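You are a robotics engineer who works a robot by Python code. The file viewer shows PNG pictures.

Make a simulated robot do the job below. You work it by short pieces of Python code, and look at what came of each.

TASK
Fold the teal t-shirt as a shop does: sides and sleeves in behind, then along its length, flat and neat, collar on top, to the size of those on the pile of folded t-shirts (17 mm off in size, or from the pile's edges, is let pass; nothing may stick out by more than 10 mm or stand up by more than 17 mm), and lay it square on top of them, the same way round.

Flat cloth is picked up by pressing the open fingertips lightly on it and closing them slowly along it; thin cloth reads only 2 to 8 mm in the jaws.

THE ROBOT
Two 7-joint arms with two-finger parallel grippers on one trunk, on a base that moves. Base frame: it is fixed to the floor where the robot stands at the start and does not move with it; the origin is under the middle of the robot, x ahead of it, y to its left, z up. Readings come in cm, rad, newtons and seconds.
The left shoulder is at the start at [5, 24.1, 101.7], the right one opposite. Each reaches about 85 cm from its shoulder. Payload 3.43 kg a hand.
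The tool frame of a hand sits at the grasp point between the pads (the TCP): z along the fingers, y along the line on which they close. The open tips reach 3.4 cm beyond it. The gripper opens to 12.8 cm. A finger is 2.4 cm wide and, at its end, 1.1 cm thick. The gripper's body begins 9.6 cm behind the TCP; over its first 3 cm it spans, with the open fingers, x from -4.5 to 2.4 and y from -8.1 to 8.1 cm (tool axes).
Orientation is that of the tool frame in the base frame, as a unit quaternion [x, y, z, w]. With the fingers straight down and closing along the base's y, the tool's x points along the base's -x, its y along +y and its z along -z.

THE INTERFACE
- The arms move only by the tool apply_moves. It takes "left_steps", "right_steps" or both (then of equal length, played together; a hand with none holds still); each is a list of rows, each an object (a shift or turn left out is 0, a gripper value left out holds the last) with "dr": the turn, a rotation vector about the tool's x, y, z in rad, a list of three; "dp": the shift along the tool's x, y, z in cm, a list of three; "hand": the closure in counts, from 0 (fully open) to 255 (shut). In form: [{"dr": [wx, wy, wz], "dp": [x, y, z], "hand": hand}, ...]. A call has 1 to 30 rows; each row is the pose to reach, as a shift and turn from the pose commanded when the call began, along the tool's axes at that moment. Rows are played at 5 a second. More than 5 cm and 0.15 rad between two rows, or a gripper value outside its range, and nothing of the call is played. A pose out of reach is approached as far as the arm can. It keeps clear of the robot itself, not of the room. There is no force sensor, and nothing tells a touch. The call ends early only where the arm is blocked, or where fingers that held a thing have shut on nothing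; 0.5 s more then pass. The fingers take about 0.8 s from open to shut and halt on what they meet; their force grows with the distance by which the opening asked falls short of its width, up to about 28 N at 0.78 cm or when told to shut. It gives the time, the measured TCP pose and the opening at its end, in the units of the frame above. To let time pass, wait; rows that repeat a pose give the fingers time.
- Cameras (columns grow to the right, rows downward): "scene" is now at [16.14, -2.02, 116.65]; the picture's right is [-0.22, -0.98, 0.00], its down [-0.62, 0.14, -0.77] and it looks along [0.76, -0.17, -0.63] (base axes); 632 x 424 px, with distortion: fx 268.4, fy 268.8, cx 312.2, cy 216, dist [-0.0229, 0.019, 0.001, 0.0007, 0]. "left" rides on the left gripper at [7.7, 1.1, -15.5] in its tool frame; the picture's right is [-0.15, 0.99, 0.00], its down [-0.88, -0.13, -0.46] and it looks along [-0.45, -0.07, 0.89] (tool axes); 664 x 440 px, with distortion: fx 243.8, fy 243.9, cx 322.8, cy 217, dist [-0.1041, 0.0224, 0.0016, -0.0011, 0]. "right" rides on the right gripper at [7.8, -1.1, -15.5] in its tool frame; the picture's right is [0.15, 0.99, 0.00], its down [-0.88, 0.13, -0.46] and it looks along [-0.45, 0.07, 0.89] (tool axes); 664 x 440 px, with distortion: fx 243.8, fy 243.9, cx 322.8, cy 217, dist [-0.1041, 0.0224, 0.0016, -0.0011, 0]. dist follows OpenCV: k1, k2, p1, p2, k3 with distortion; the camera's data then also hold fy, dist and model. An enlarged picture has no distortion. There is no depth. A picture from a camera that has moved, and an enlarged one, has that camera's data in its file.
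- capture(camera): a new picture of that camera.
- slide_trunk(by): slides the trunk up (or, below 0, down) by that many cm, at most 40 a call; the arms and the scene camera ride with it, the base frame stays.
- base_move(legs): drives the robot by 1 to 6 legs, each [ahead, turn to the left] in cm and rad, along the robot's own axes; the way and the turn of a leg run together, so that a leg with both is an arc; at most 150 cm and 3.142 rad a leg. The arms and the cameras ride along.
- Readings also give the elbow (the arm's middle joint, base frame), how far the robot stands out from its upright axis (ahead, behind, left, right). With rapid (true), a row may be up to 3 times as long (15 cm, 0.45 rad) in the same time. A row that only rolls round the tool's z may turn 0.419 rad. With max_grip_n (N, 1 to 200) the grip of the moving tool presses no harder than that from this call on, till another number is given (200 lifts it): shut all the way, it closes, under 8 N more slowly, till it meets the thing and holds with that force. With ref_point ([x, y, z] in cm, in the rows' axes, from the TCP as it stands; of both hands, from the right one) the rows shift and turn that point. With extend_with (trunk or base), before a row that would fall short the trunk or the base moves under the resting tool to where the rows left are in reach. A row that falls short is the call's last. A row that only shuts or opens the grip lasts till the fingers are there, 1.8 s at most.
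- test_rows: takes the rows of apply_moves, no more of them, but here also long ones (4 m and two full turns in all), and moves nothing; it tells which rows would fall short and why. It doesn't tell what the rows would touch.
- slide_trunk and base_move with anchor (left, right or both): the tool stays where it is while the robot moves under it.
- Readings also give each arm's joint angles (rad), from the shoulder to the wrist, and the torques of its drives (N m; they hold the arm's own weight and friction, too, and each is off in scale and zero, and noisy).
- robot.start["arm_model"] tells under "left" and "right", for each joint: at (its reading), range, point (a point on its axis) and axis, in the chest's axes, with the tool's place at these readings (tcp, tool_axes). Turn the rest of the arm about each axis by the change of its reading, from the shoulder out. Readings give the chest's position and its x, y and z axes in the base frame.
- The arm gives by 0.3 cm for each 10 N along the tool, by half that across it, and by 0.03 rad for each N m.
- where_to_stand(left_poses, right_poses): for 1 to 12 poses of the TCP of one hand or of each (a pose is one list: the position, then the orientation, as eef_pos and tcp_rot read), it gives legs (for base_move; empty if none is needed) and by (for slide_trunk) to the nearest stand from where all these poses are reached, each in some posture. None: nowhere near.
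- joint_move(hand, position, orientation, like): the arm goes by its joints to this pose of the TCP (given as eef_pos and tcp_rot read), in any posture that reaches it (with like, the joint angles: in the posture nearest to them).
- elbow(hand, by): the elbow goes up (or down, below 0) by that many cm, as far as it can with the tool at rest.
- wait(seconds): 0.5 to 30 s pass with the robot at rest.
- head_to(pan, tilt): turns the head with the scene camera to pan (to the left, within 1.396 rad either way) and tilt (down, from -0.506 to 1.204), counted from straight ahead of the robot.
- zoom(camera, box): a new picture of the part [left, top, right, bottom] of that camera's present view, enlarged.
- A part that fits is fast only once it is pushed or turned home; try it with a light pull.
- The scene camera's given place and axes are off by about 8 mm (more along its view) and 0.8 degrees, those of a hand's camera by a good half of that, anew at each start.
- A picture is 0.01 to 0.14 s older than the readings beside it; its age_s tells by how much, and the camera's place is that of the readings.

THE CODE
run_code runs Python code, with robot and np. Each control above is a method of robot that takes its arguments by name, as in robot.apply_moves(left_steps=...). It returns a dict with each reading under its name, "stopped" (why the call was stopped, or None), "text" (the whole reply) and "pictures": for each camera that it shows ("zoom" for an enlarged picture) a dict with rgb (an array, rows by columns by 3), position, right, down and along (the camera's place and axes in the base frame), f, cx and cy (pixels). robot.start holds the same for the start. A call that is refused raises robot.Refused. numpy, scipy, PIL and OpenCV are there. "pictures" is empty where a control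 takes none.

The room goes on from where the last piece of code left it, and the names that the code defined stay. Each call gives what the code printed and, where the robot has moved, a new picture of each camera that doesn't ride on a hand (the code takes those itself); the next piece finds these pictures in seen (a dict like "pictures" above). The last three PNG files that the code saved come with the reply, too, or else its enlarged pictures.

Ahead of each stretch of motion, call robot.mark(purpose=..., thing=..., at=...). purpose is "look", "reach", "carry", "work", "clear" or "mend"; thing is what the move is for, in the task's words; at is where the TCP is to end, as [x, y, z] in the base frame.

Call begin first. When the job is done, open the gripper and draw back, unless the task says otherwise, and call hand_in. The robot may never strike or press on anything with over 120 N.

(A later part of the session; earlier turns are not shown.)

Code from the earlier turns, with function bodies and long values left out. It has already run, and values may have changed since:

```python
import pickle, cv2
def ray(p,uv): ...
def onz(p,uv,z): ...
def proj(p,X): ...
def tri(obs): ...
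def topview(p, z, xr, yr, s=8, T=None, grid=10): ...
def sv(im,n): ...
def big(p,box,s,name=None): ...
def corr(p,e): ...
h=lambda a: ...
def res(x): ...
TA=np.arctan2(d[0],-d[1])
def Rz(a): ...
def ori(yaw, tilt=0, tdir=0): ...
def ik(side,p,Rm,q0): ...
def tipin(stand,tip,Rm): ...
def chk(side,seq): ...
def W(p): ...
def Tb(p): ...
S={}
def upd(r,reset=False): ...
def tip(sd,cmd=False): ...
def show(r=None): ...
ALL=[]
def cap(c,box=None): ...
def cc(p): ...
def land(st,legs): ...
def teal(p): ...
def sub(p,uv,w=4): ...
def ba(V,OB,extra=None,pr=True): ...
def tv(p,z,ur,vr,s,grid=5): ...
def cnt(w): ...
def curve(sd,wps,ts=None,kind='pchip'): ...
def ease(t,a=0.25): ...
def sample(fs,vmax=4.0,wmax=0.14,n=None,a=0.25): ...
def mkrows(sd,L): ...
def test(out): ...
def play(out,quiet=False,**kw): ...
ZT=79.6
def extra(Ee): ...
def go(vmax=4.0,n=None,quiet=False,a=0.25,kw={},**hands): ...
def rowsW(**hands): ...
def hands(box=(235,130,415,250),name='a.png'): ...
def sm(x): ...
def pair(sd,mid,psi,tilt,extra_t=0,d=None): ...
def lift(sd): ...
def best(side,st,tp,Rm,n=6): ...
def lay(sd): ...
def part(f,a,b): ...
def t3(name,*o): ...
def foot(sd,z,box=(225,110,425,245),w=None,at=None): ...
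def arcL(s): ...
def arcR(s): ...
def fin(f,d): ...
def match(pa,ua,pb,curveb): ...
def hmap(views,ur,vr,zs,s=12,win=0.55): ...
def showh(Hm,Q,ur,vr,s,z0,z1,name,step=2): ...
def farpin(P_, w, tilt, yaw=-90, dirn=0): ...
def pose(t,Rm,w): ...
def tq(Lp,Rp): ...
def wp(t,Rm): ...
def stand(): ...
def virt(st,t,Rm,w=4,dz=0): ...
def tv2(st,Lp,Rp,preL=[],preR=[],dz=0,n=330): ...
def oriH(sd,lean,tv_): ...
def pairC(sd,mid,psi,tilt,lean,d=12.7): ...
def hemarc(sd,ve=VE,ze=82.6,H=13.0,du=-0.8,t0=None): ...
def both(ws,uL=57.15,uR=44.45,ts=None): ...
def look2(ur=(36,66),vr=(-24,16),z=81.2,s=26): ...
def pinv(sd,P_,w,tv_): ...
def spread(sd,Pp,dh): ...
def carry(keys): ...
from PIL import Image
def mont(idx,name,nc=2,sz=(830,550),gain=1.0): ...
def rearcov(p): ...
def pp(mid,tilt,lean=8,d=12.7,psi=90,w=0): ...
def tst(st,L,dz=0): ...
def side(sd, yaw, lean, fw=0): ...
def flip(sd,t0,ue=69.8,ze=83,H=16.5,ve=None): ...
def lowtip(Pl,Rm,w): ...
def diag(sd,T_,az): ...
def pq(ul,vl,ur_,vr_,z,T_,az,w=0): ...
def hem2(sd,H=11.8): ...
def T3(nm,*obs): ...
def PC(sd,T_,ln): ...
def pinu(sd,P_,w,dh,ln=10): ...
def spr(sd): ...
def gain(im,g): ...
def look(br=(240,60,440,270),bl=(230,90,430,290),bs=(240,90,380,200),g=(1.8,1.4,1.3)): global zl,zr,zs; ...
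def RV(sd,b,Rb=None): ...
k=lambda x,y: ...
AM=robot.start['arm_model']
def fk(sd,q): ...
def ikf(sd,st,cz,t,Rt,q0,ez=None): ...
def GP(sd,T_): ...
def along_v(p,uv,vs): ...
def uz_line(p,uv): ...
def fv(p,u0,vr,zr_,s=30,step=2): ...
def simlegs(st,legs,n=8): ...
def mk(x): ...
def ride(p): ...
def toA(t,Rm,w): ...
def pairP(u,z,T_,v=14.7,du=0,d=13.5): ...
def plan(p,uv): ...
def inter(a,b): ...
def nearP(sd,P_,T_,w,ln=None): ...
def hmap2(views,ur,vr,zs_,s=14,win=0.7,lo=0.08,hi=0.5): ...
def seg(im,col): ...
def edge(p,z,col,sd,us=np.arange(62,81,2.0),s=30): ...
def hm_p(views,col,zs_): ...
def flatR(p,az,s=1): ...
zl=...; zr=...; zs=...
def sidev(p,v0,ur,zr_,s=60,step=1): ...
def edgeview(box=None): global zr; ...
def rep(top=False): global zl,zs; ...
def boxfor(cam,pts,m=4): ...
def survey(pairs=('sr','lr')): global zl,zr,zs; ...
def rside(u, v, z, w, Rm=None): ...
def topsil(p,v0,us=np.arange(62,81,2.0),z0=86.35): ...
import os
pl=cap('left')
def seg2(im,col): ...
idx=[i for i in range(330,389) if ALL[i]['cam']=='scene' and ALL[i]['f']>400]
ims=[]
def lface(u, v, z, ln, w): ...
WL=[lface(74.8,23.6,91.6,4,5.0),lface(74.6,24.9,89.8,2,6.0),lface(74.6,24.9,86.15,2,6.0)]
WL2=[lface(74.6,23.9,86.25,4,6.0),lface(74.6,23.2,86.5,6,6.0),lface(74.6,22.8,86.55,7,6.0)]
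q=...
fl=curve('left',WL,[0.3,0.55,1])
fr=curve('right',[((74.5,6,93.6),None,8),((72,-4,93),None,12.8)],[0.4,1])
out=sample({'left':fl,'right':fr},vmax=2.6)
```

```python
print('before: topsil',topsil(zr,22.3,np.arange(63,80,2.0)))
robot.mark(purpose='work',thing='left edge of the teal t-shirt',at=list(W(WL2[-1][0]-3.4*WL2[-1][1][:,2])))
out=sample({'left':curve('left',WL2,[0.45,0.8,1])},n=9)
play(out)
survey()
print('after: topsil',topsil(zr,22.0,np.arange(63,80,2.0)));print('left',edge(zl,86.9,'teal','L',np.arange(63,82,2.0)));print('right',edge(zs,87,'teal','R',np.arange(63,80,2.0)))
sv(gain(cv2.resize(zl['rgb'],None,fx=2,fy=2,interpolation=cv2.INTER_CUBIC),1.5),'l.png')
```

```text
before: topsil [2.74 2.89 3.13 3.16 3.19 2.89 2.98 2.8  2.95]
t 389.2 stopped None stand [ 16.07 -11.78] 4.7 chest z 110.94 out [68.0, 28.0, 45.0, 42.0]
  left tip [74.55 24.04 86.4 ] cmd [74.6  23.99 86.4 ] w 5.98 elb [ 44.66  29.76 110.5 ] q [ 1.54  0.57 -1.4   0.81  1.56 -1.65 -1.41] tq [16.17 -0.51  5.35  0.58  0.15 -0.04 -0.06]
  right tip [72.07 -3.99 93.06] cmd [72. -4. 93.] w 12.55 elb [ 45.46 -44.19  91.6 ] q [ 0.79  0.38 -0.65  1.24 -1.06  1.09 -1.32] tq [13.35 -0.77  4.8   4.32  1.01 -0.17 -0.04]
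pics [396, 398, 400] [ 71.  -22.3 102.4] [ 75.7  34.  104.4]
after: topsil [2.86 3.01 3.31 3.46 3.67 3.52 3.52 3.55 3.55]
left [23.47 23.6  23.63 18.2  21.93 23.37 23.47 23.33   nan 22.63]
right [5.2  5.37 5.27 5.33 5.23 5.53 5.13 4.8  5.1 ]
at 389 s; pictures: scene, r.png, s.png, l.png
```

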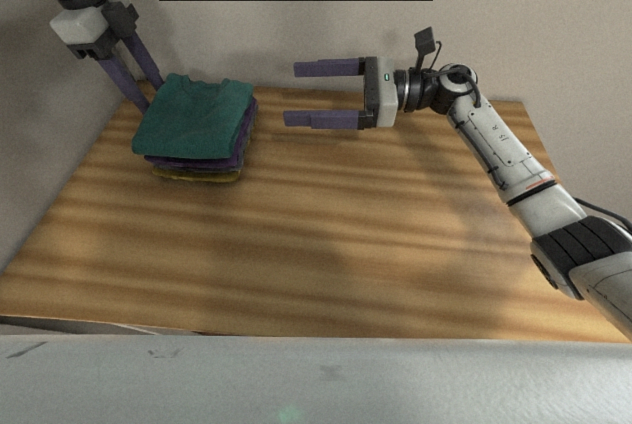

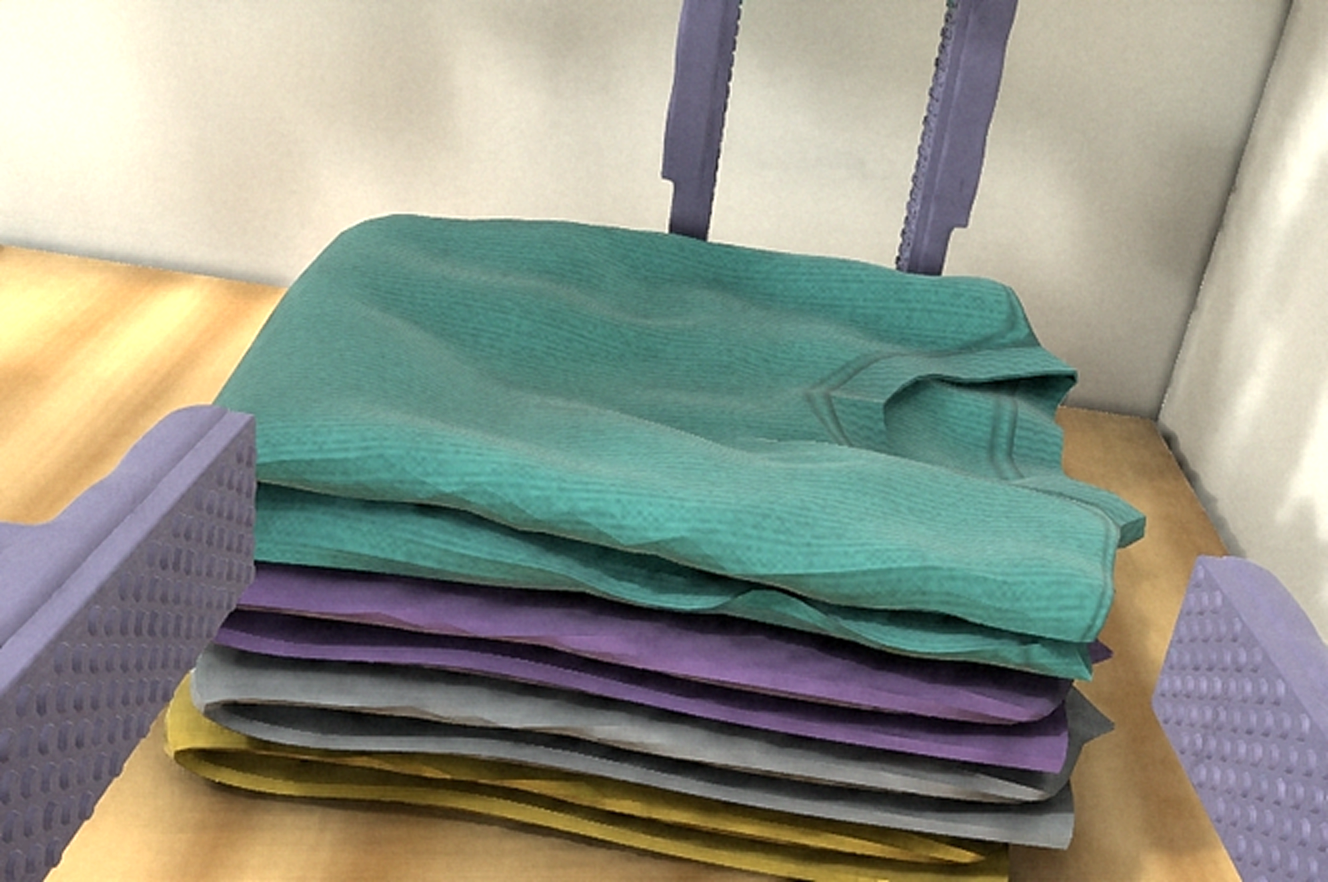

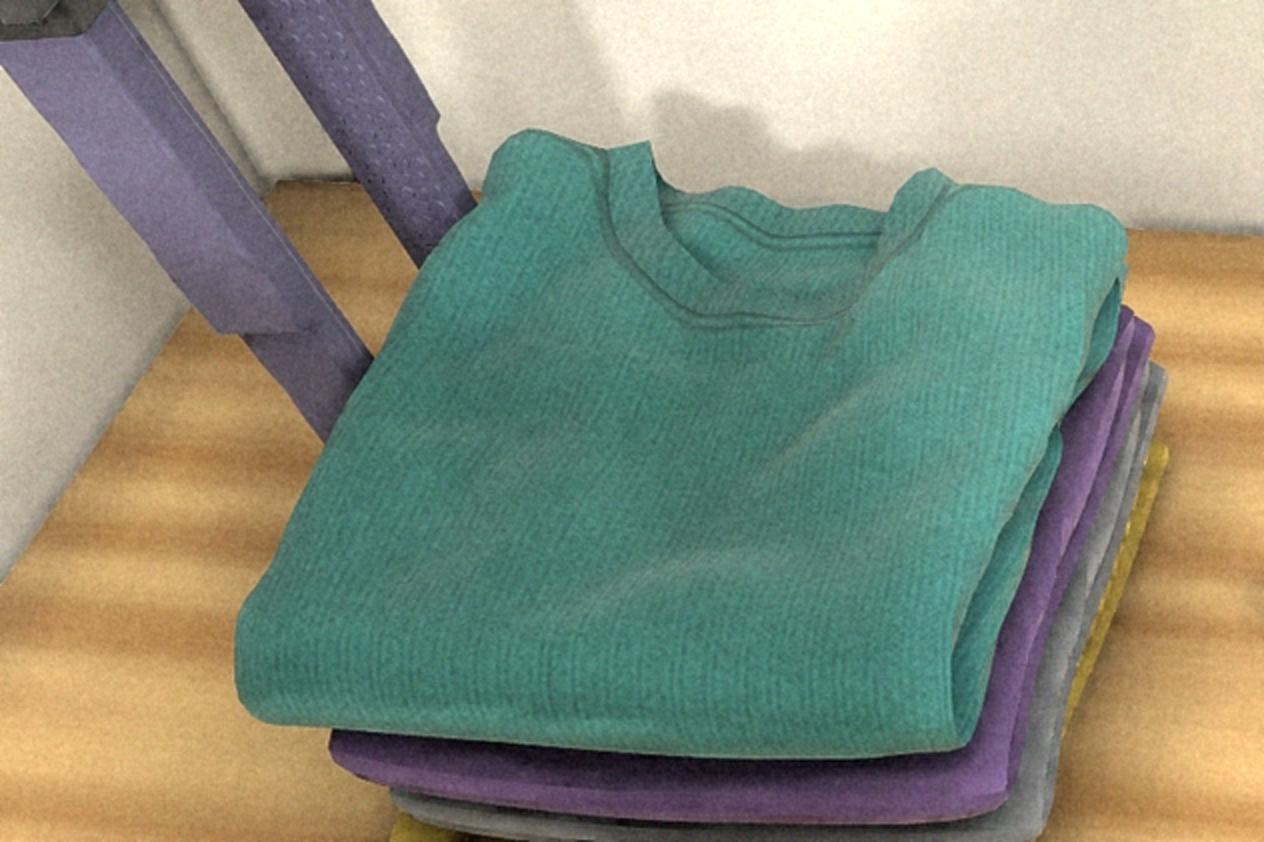

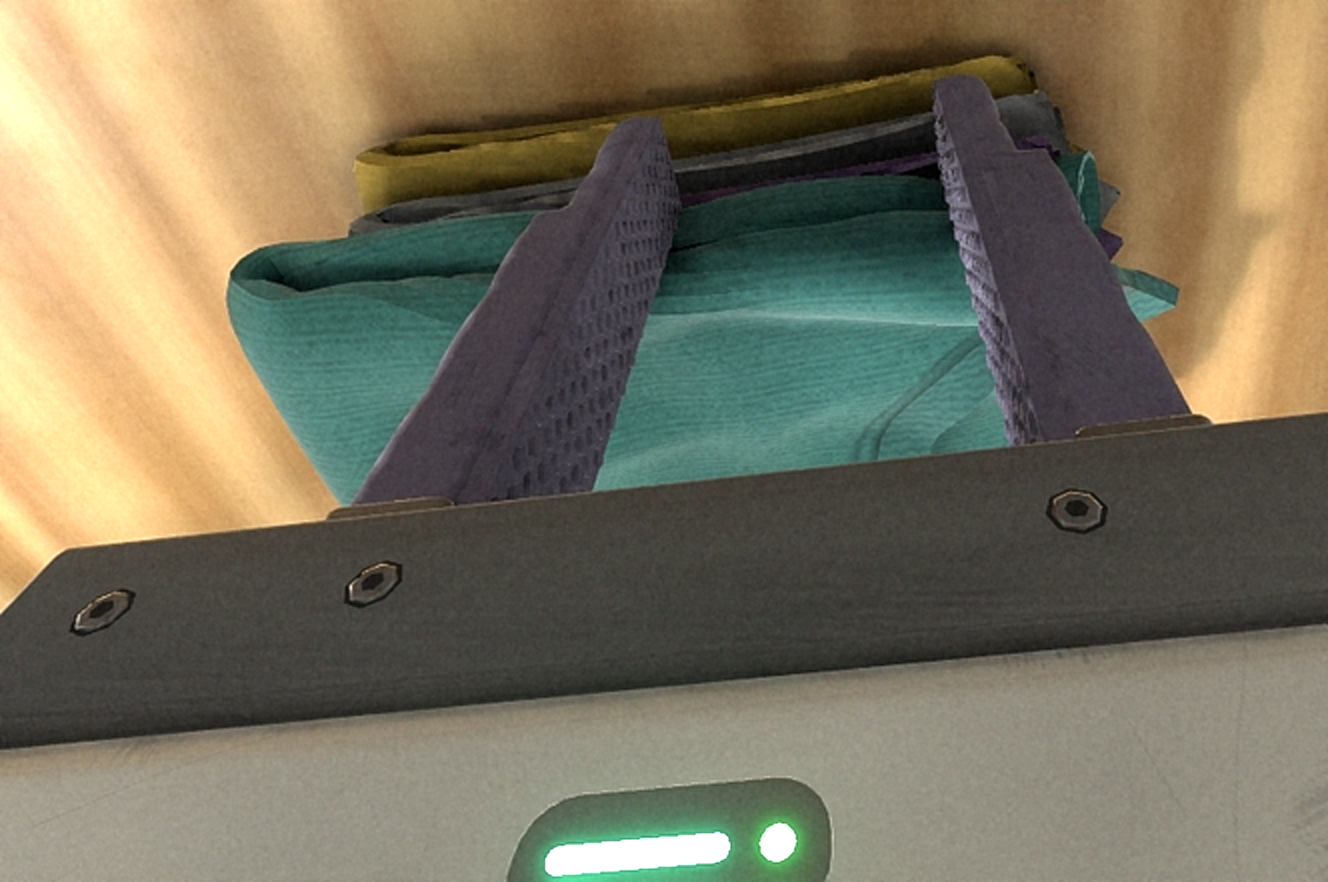

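```python
WL3=[lface(74.6,24.0,86.5,4,6.0),lface(74.6,24.7,87.6,2,6.0),lface(74.4,24.2,91.5,3,8.5),lface(74.0,22.6,94.5,5,12.8)]
robot.mark(purpose='clear',thing='teal t-shirt',at=list(W(WL3[-1][0]-3.4*WL3[-1][1][:,2])))
out=sample({'left':curve('left',WL3,[0.25,0.42,0.72,1])},n=11);r=test(out)
if 'every row' in r['text']:
    play(out)
    survey()
    US=np.arange(63,80,2.0)
    print('topsil',topsil(zr,22.0,US));print('left',edge(zl,86.9,'teal','L',US));print('right',edge(zs,87,'teal','R',US))
    os.replace('l.png','l2.png')
    sv(gain(cv2.resize(zl['rgb'],None,fx=2,fy=2,interpolation=cv2.INTER_CUBIC),1.5),'l.png')
```

```text
TEST 11 rows: every row is in reach
t 391.9 stopped None stand [ 16.07 -11.78] 4.7 chest z 110.94 out [69.0, 28.0, 45.0, 42.0]
  left tip [73.93 23.81 94.4 ] cmd [74.  23.8 94.4] w 12.8 elb [ 44.88  29.23 114.1 ] q [ 1.67  0.55 -1.36  0.81  1.54 -1.8  -1.37] tq [15.94 -0.84  4.88  0.66  0.07 -0.03 -0.02]
  right tip [72.07 -3.99 93.07] cmd [72. -4. 93.] w 12.55 elb [ 45.46 -44.19  91.6 ] q [ 0.79  0.38 -0.65  1.24 -1.06  1.09 -1.32] tq [13.5  -0.49  4.64  4.34  0.99 -0.18 -0.05]
pics [402, 404, 406] [ 71.  -22.3 102.4] [ 75.1  33.2 112.7]
topsil [2.8  3.01 3.28 3.37 3.31 3.22 3.37 3.31 3.34]
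left [23.37 23.6  23.8  23.87 23.8  24.   24.03 24.   23.93]
right [5.23 5.37 5.27 5.33 5.27 5.6  5.17 4.83 5.1 ]
at 392 s; pictures: scene, r.png, s.png, l.png
```

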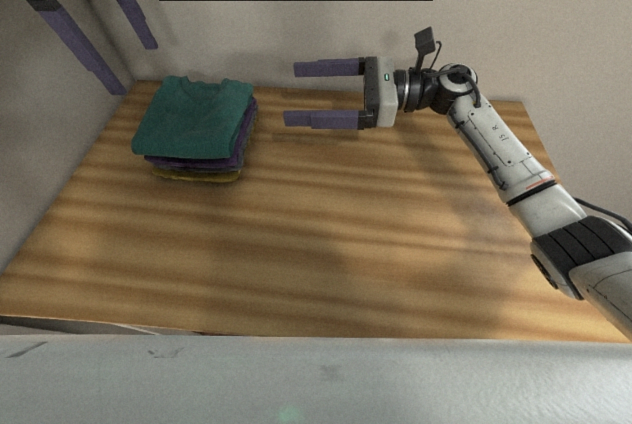

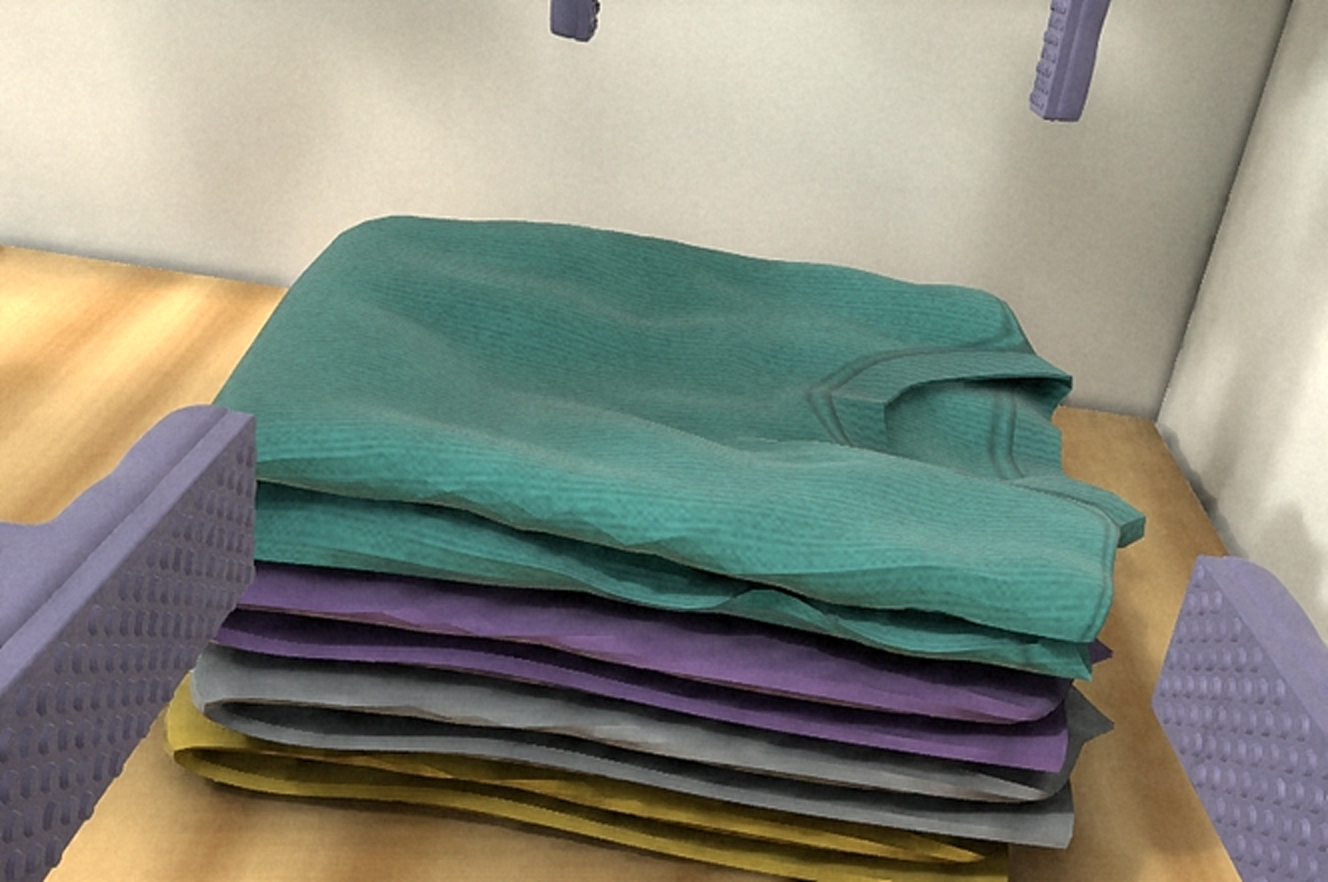

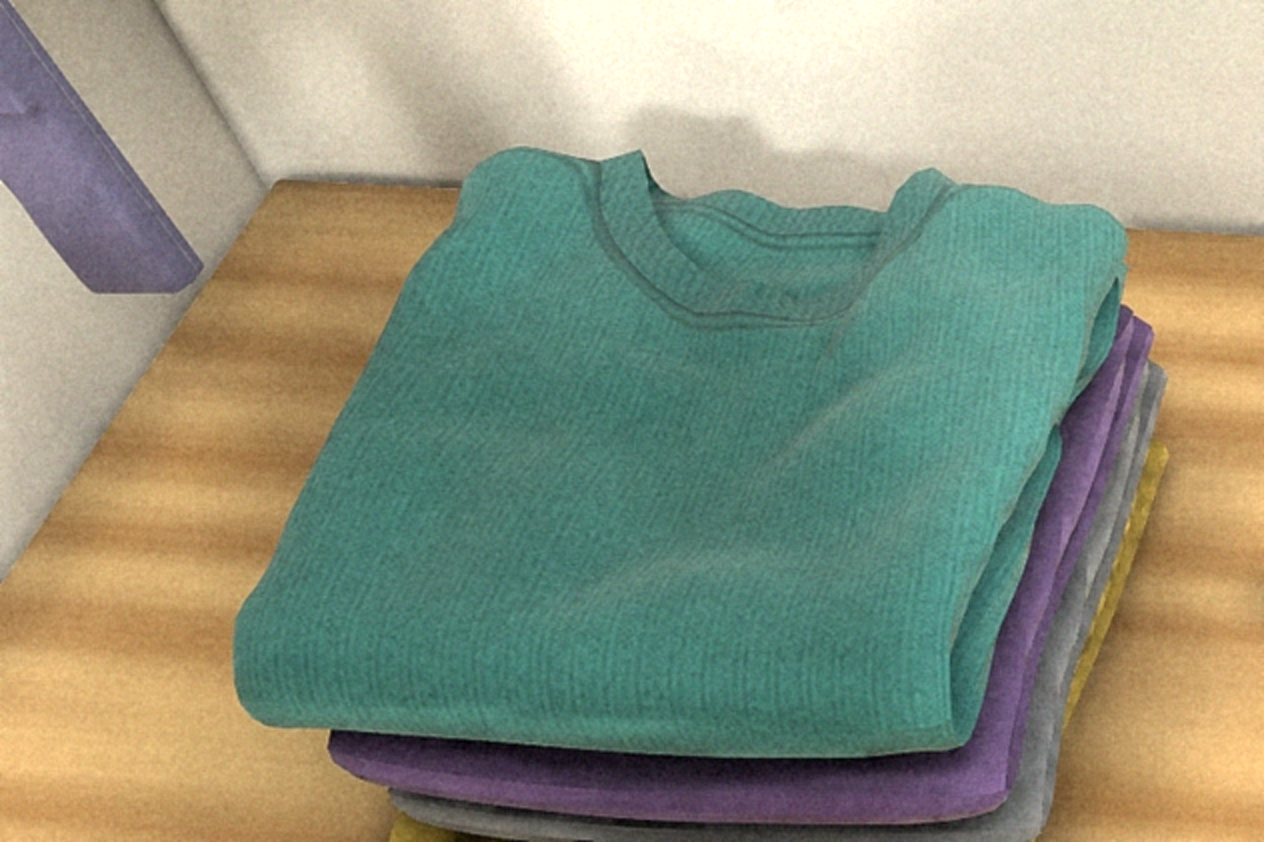

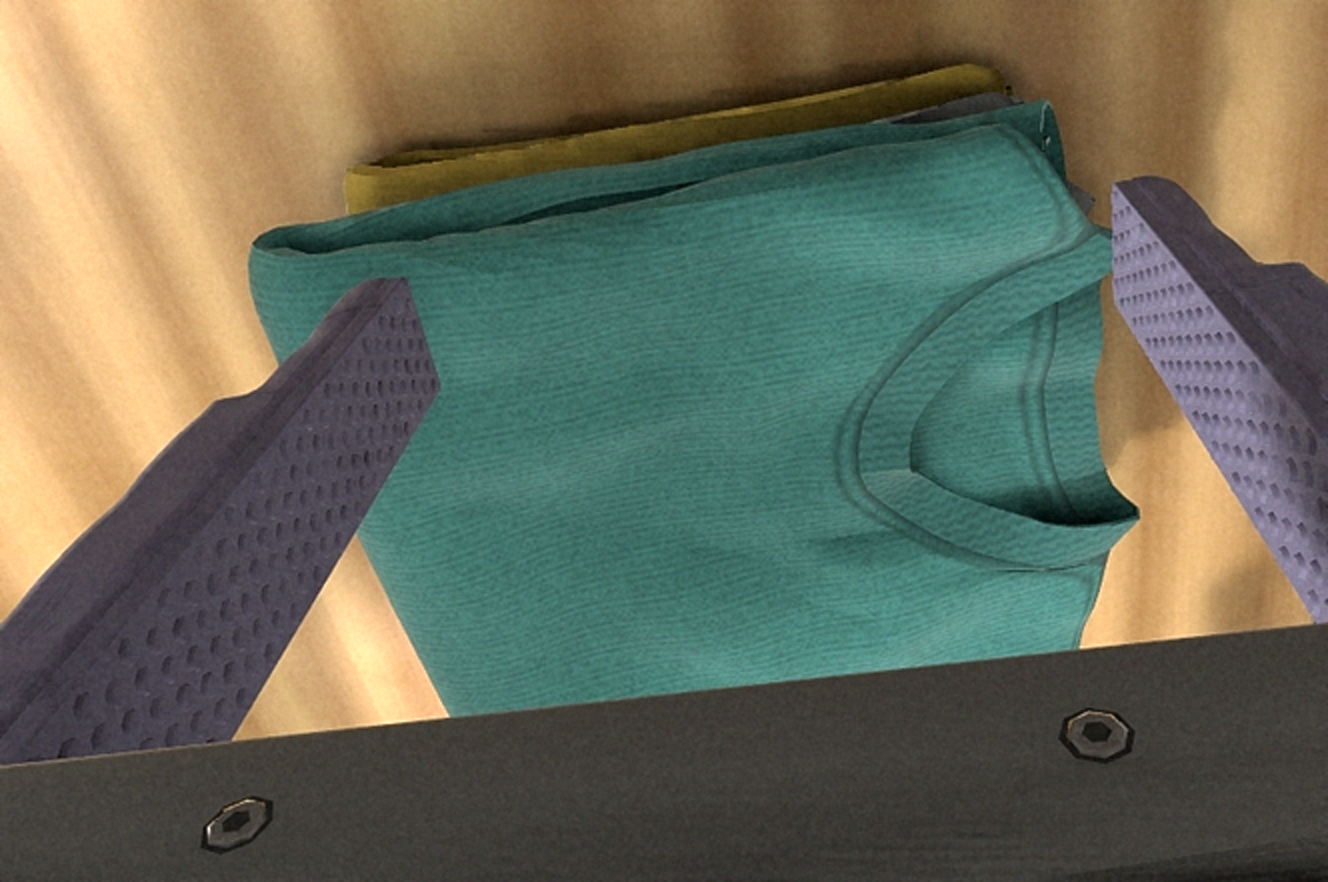

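```python
res_={}
for pr,vs_ in (('sl',[zs,zl]),('lr',[zl,zr]),('slr',[zs,zl,zr])):
    Hm,Q=hmap2(vs_,(58,84),(2,26),np.arange(87.0,90.6,0.05),lo=0.12,hi=0.7,win=0.8);res_[pr]=(Hm,Q)
ims=[]
for pr in ('sl','lr','slr'):
    Hm,Q=res_[pr];showh(Hm,Q+0.1,(58,84),(2,26),14,86.35,90.85,'t.png');ims.append(np.array(Image.open('t.png')))
    ok=Q>0.35;print(pr,ok.sum(),np.percentile(Hm[ok]-86.35,[5,25,50,75,95,99]).round(2))
os.remove('t.png')
sv(np.hstack(ims[:2]),'l.png');sv(ims[2],'r.png')
```

```text
sl 44028 [0.7  1.3  1.8  2.05 3.05 3.75]
lr 50061 [0.9  1.45 2.05 3.   3.75 4.15]
slr 38323 [0.85 1.65 2.05 2.45 3.7  4.05]
at 392 s; pictures: l.png, r.png
```

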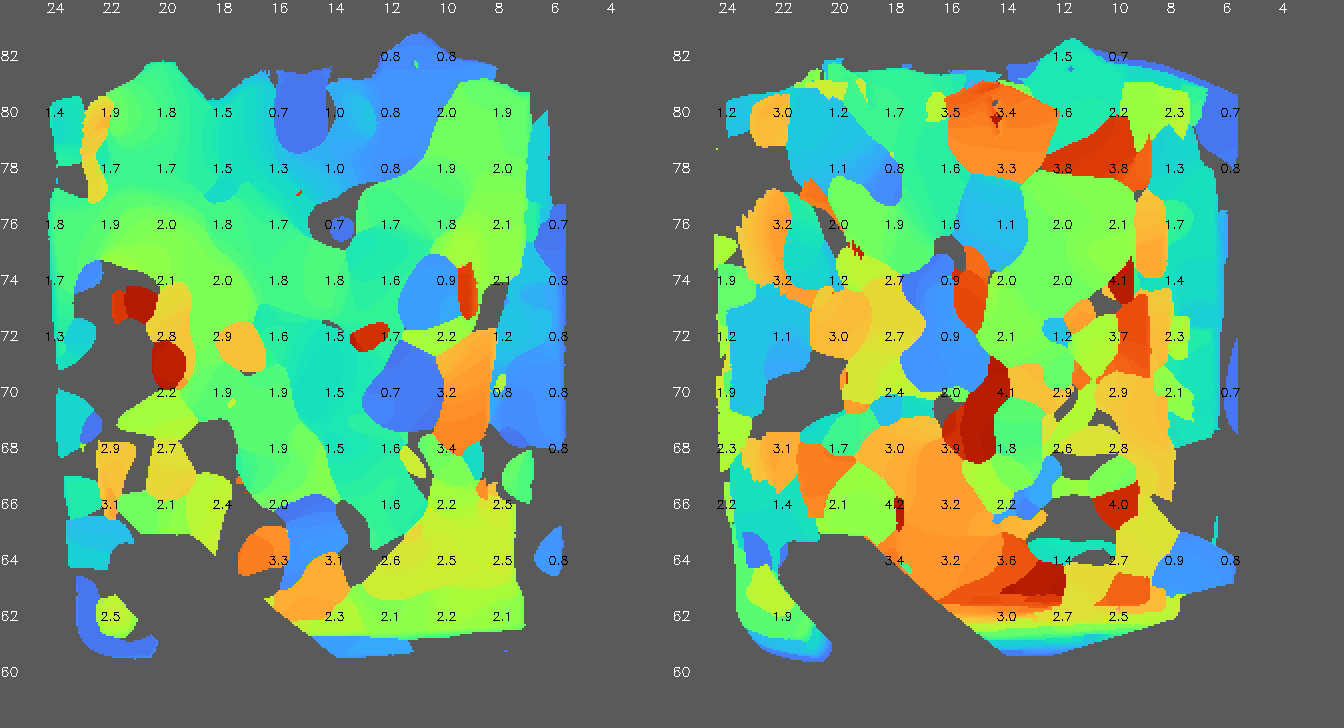

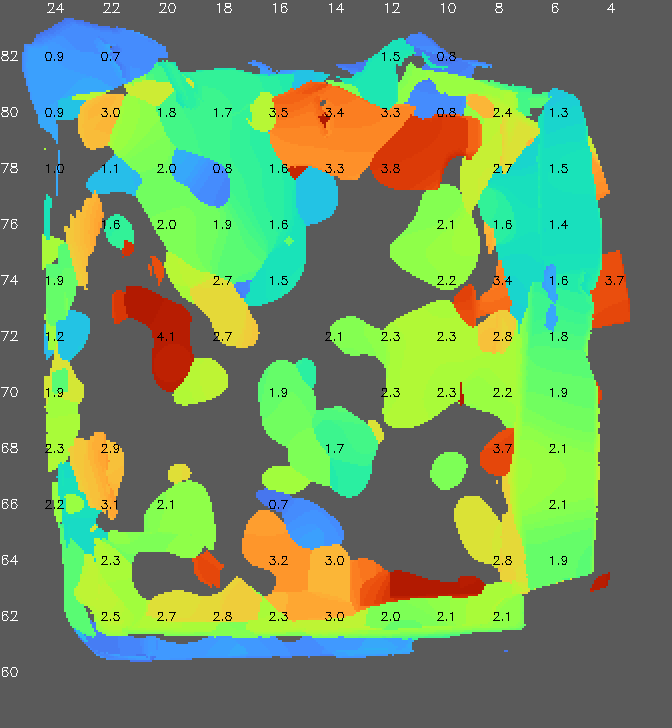

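```python
P_=np.array([Tb(p['position']) for p in ALL if p['cam']=='scene'])
print(np.unique(P_[:,:2].round(0),axis=0).tolist(), 'now',Tb(zs['position']).round(1))
print('start stand',Tb([0,0,0]).round(1),np.degrees(-TA))
```

```text
[[-5.0, -23.0], [14.0, -12.0], [21.0, -23.0], [26.0, -30.0], [26.0, -24.0], [27.0, -24.0], [27.0, -16.0], [29.0, -21.0], [30.0, -11.0]] now [ 30.  -10.8 122.8]
start stand [0. 0. 0.] -22.722822518082612
at 392 s; pictures: none, as the robot has not moved
```

```python
hd=np.radians(stand()[2]);tgt=S['left'][0]-22*np.array([np.cos(hd),np.sin(hd),0])
robot.mark(purpose='clear',thing='teal t-shirt',at=list(W(tgt)))
r=robot.base_move(legs=[[-22,0]]);upd(r,True);show();print(r['text'][:200])
zs=boxfor('scene',[(58,1,79),(58,1,91),(58,27,79),(58,27,91),(85,1,79),(85,1,91),(85,27,79),(85,27,91)])
sv(gain(cv2.resize(zs['rgb'],None,fx=2,fy=2,interpolation=cv2.INTER_CUBIC),1.7),'s.png')
pl=cap('left');pr_=cap('right')
sv(np.hstack([gain(pl['rgb'],1.4),gain(pr_['rgb'],1.5)]),'l.png')
```

```text
t 393.8 stopped None stand [ -6.4 -13.6] 4.8 chest z 110.94 out [69.0, 28.0, 45.0, 42.0]
  left tip [51.57 22.18 94.4 ] cmd [51.57 22.18 94.4 ] w 12.8 elb [ 22.58  27.51 114.1 ] q [ 1.67  0.55 -1.36  0.81  1.54 -1.8  -1.37] tq [16.31 -0.78  4.64  0.56  0.04  0.   -0.04]
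  right tip [49.77 -5.62 93.04] cmd [49.77 -5.62 93.04] w 12.55 elb [ 23.26 -45.95  91.5 ] q [ 0.79  0.38 -0.64  1.24 -1.06  1.09 -1.32] tq [14.09 -1.1   4.63  4.33  1.02 -0.14 -0.02]
t: 393.8
left_eef_pos: [38.89, 40.65, 97.79]
left_tcp_rot: [0.551, 0.834, -0.024, 0.036]
left_width: 12.8
left_joint angles: [1.67, 0.55, -1.36, 0.812, 1.536, -1.805, -1.374]
left_joint torques: [16.3
at 394 s; pictures: scene, s.png, l.png
```

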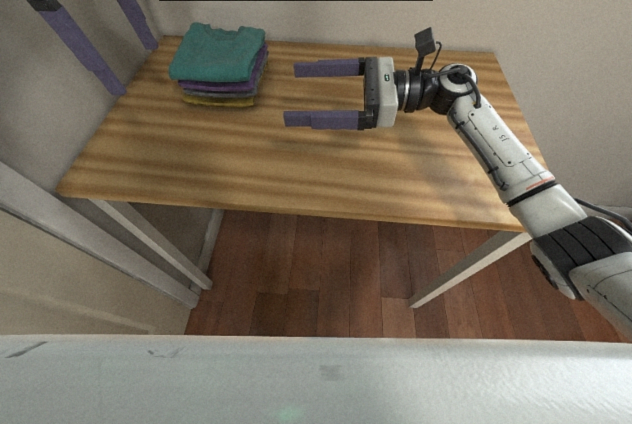

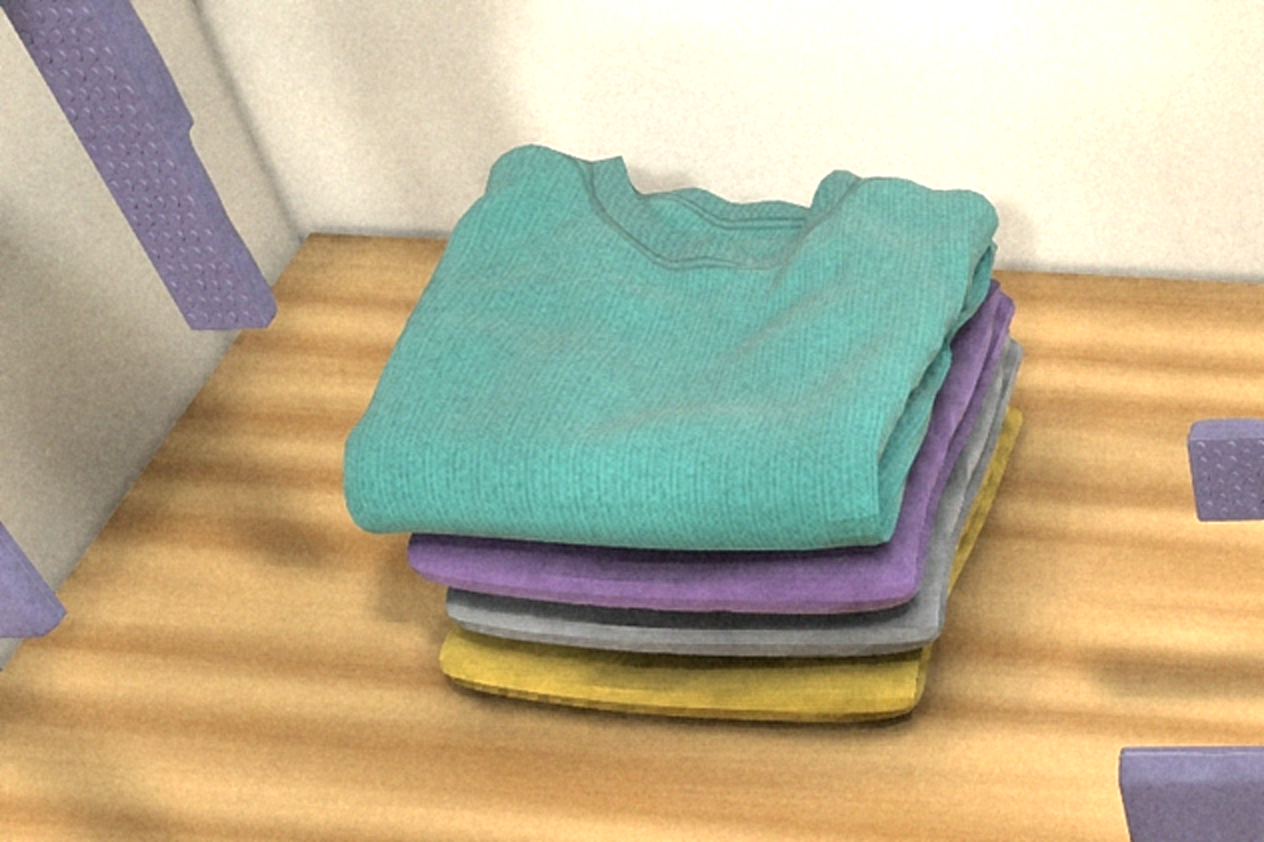

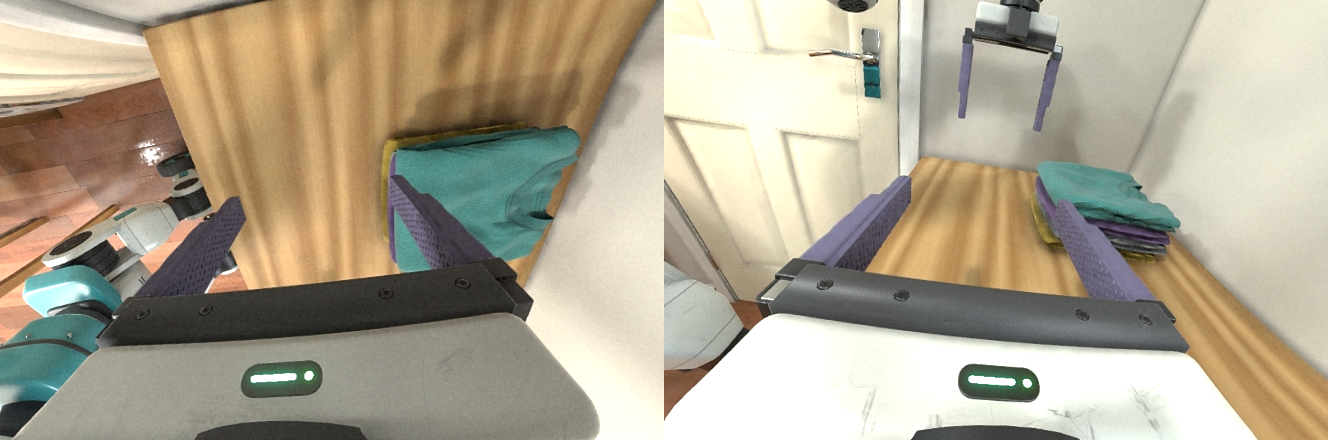

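```python
robot.mark(purpose='clear',thing='teal t-shirt',at=list(W(S['left'][0]+np.array([0,0,9.]))))
r=robot.slide_trunk(by=9);upd(r,True);show()
zs=boxfor('scene',[(58,1,79),(58,1,91),(58,27,79),(58,27,91),(85,1,79),(85,1,91),(85,27,79),(85,27,91)])
sv(gain(cv2.resize(zs['rgb'],None,fx=2,fy=2,interpolation=cv2.INTER_CUBIC),1.5),'s.png')
```

```text
t 395.5 stopped None stand [ -6.46 -13.61] 4.8 chest z 119.92 out [69.0, 28.0, 45.0, 42.0]
  left tip [ 51.52  22.16 103.3 ] cmd [ 51.52  22.16 103.3 ] w 12.8 elb [ 22.49  27.55 123.  ] q [ 1.67  0.55 -1.35  0.81  1.53 -1.81 -1.37] tq [16.55 -1.02  4.87  0.63  0.07 -0.08  0.01]
  right tip [ 49.74  -5.6  101.98] cmd [ 49.74  -5.6  101.98] w 12.55 elb [ 23.25 -45.96 100.5 ] q [ 0.79  0.38 -0.65  1.24 -1.06  1.09 -1.32] tq [13.89 -0.82  4.53  4.29  1.06 -0.08 -0.01]
at 395 s; pictures: scene, s.png
```

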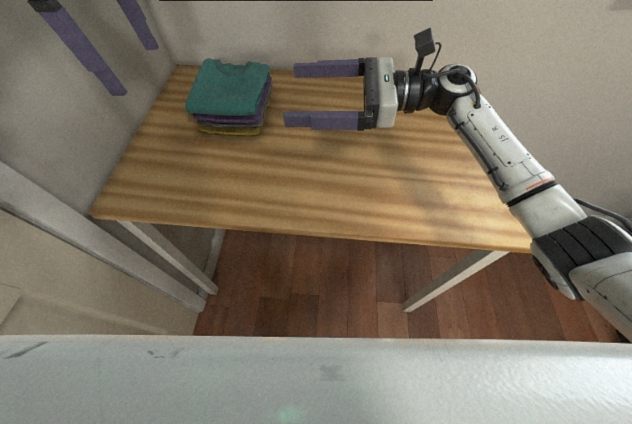

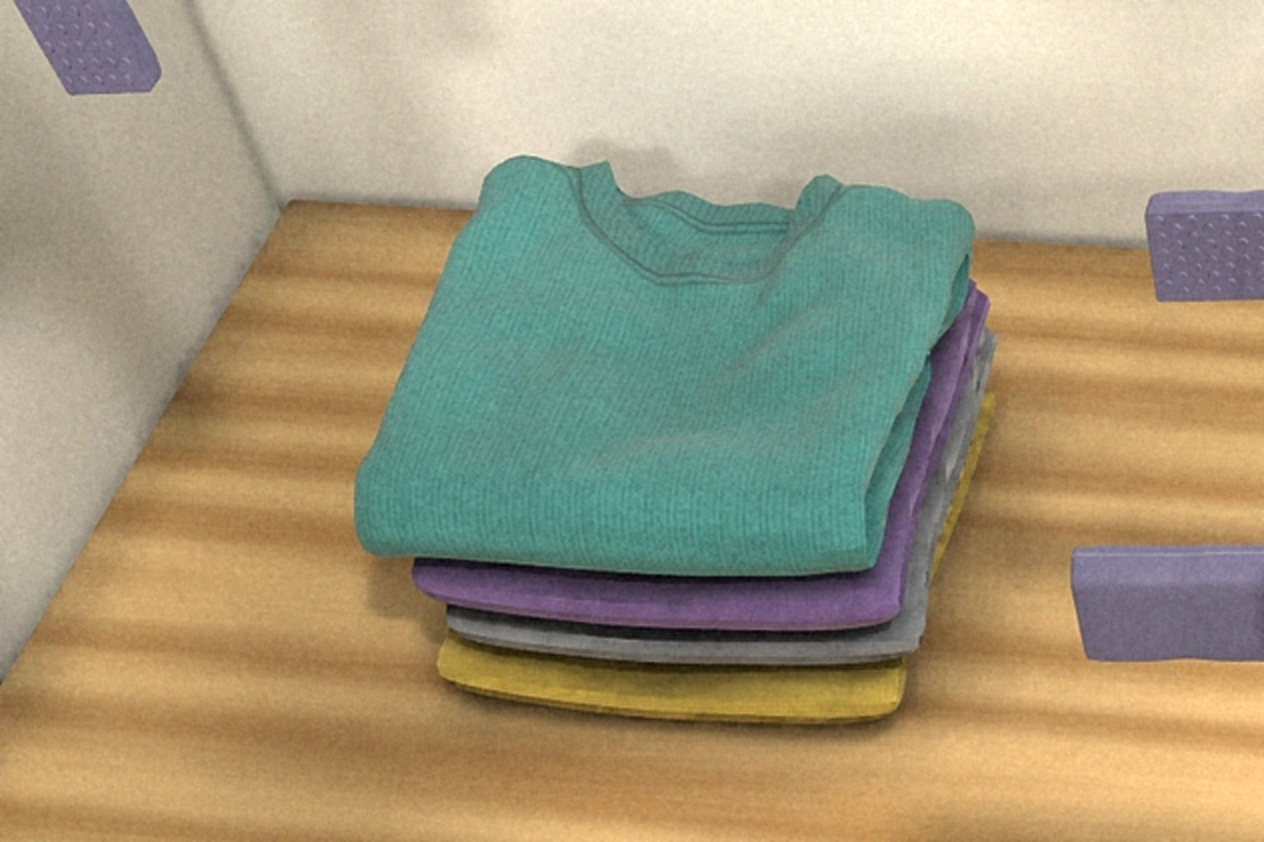

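Request:
hand_in()

```text
Handed in.
```

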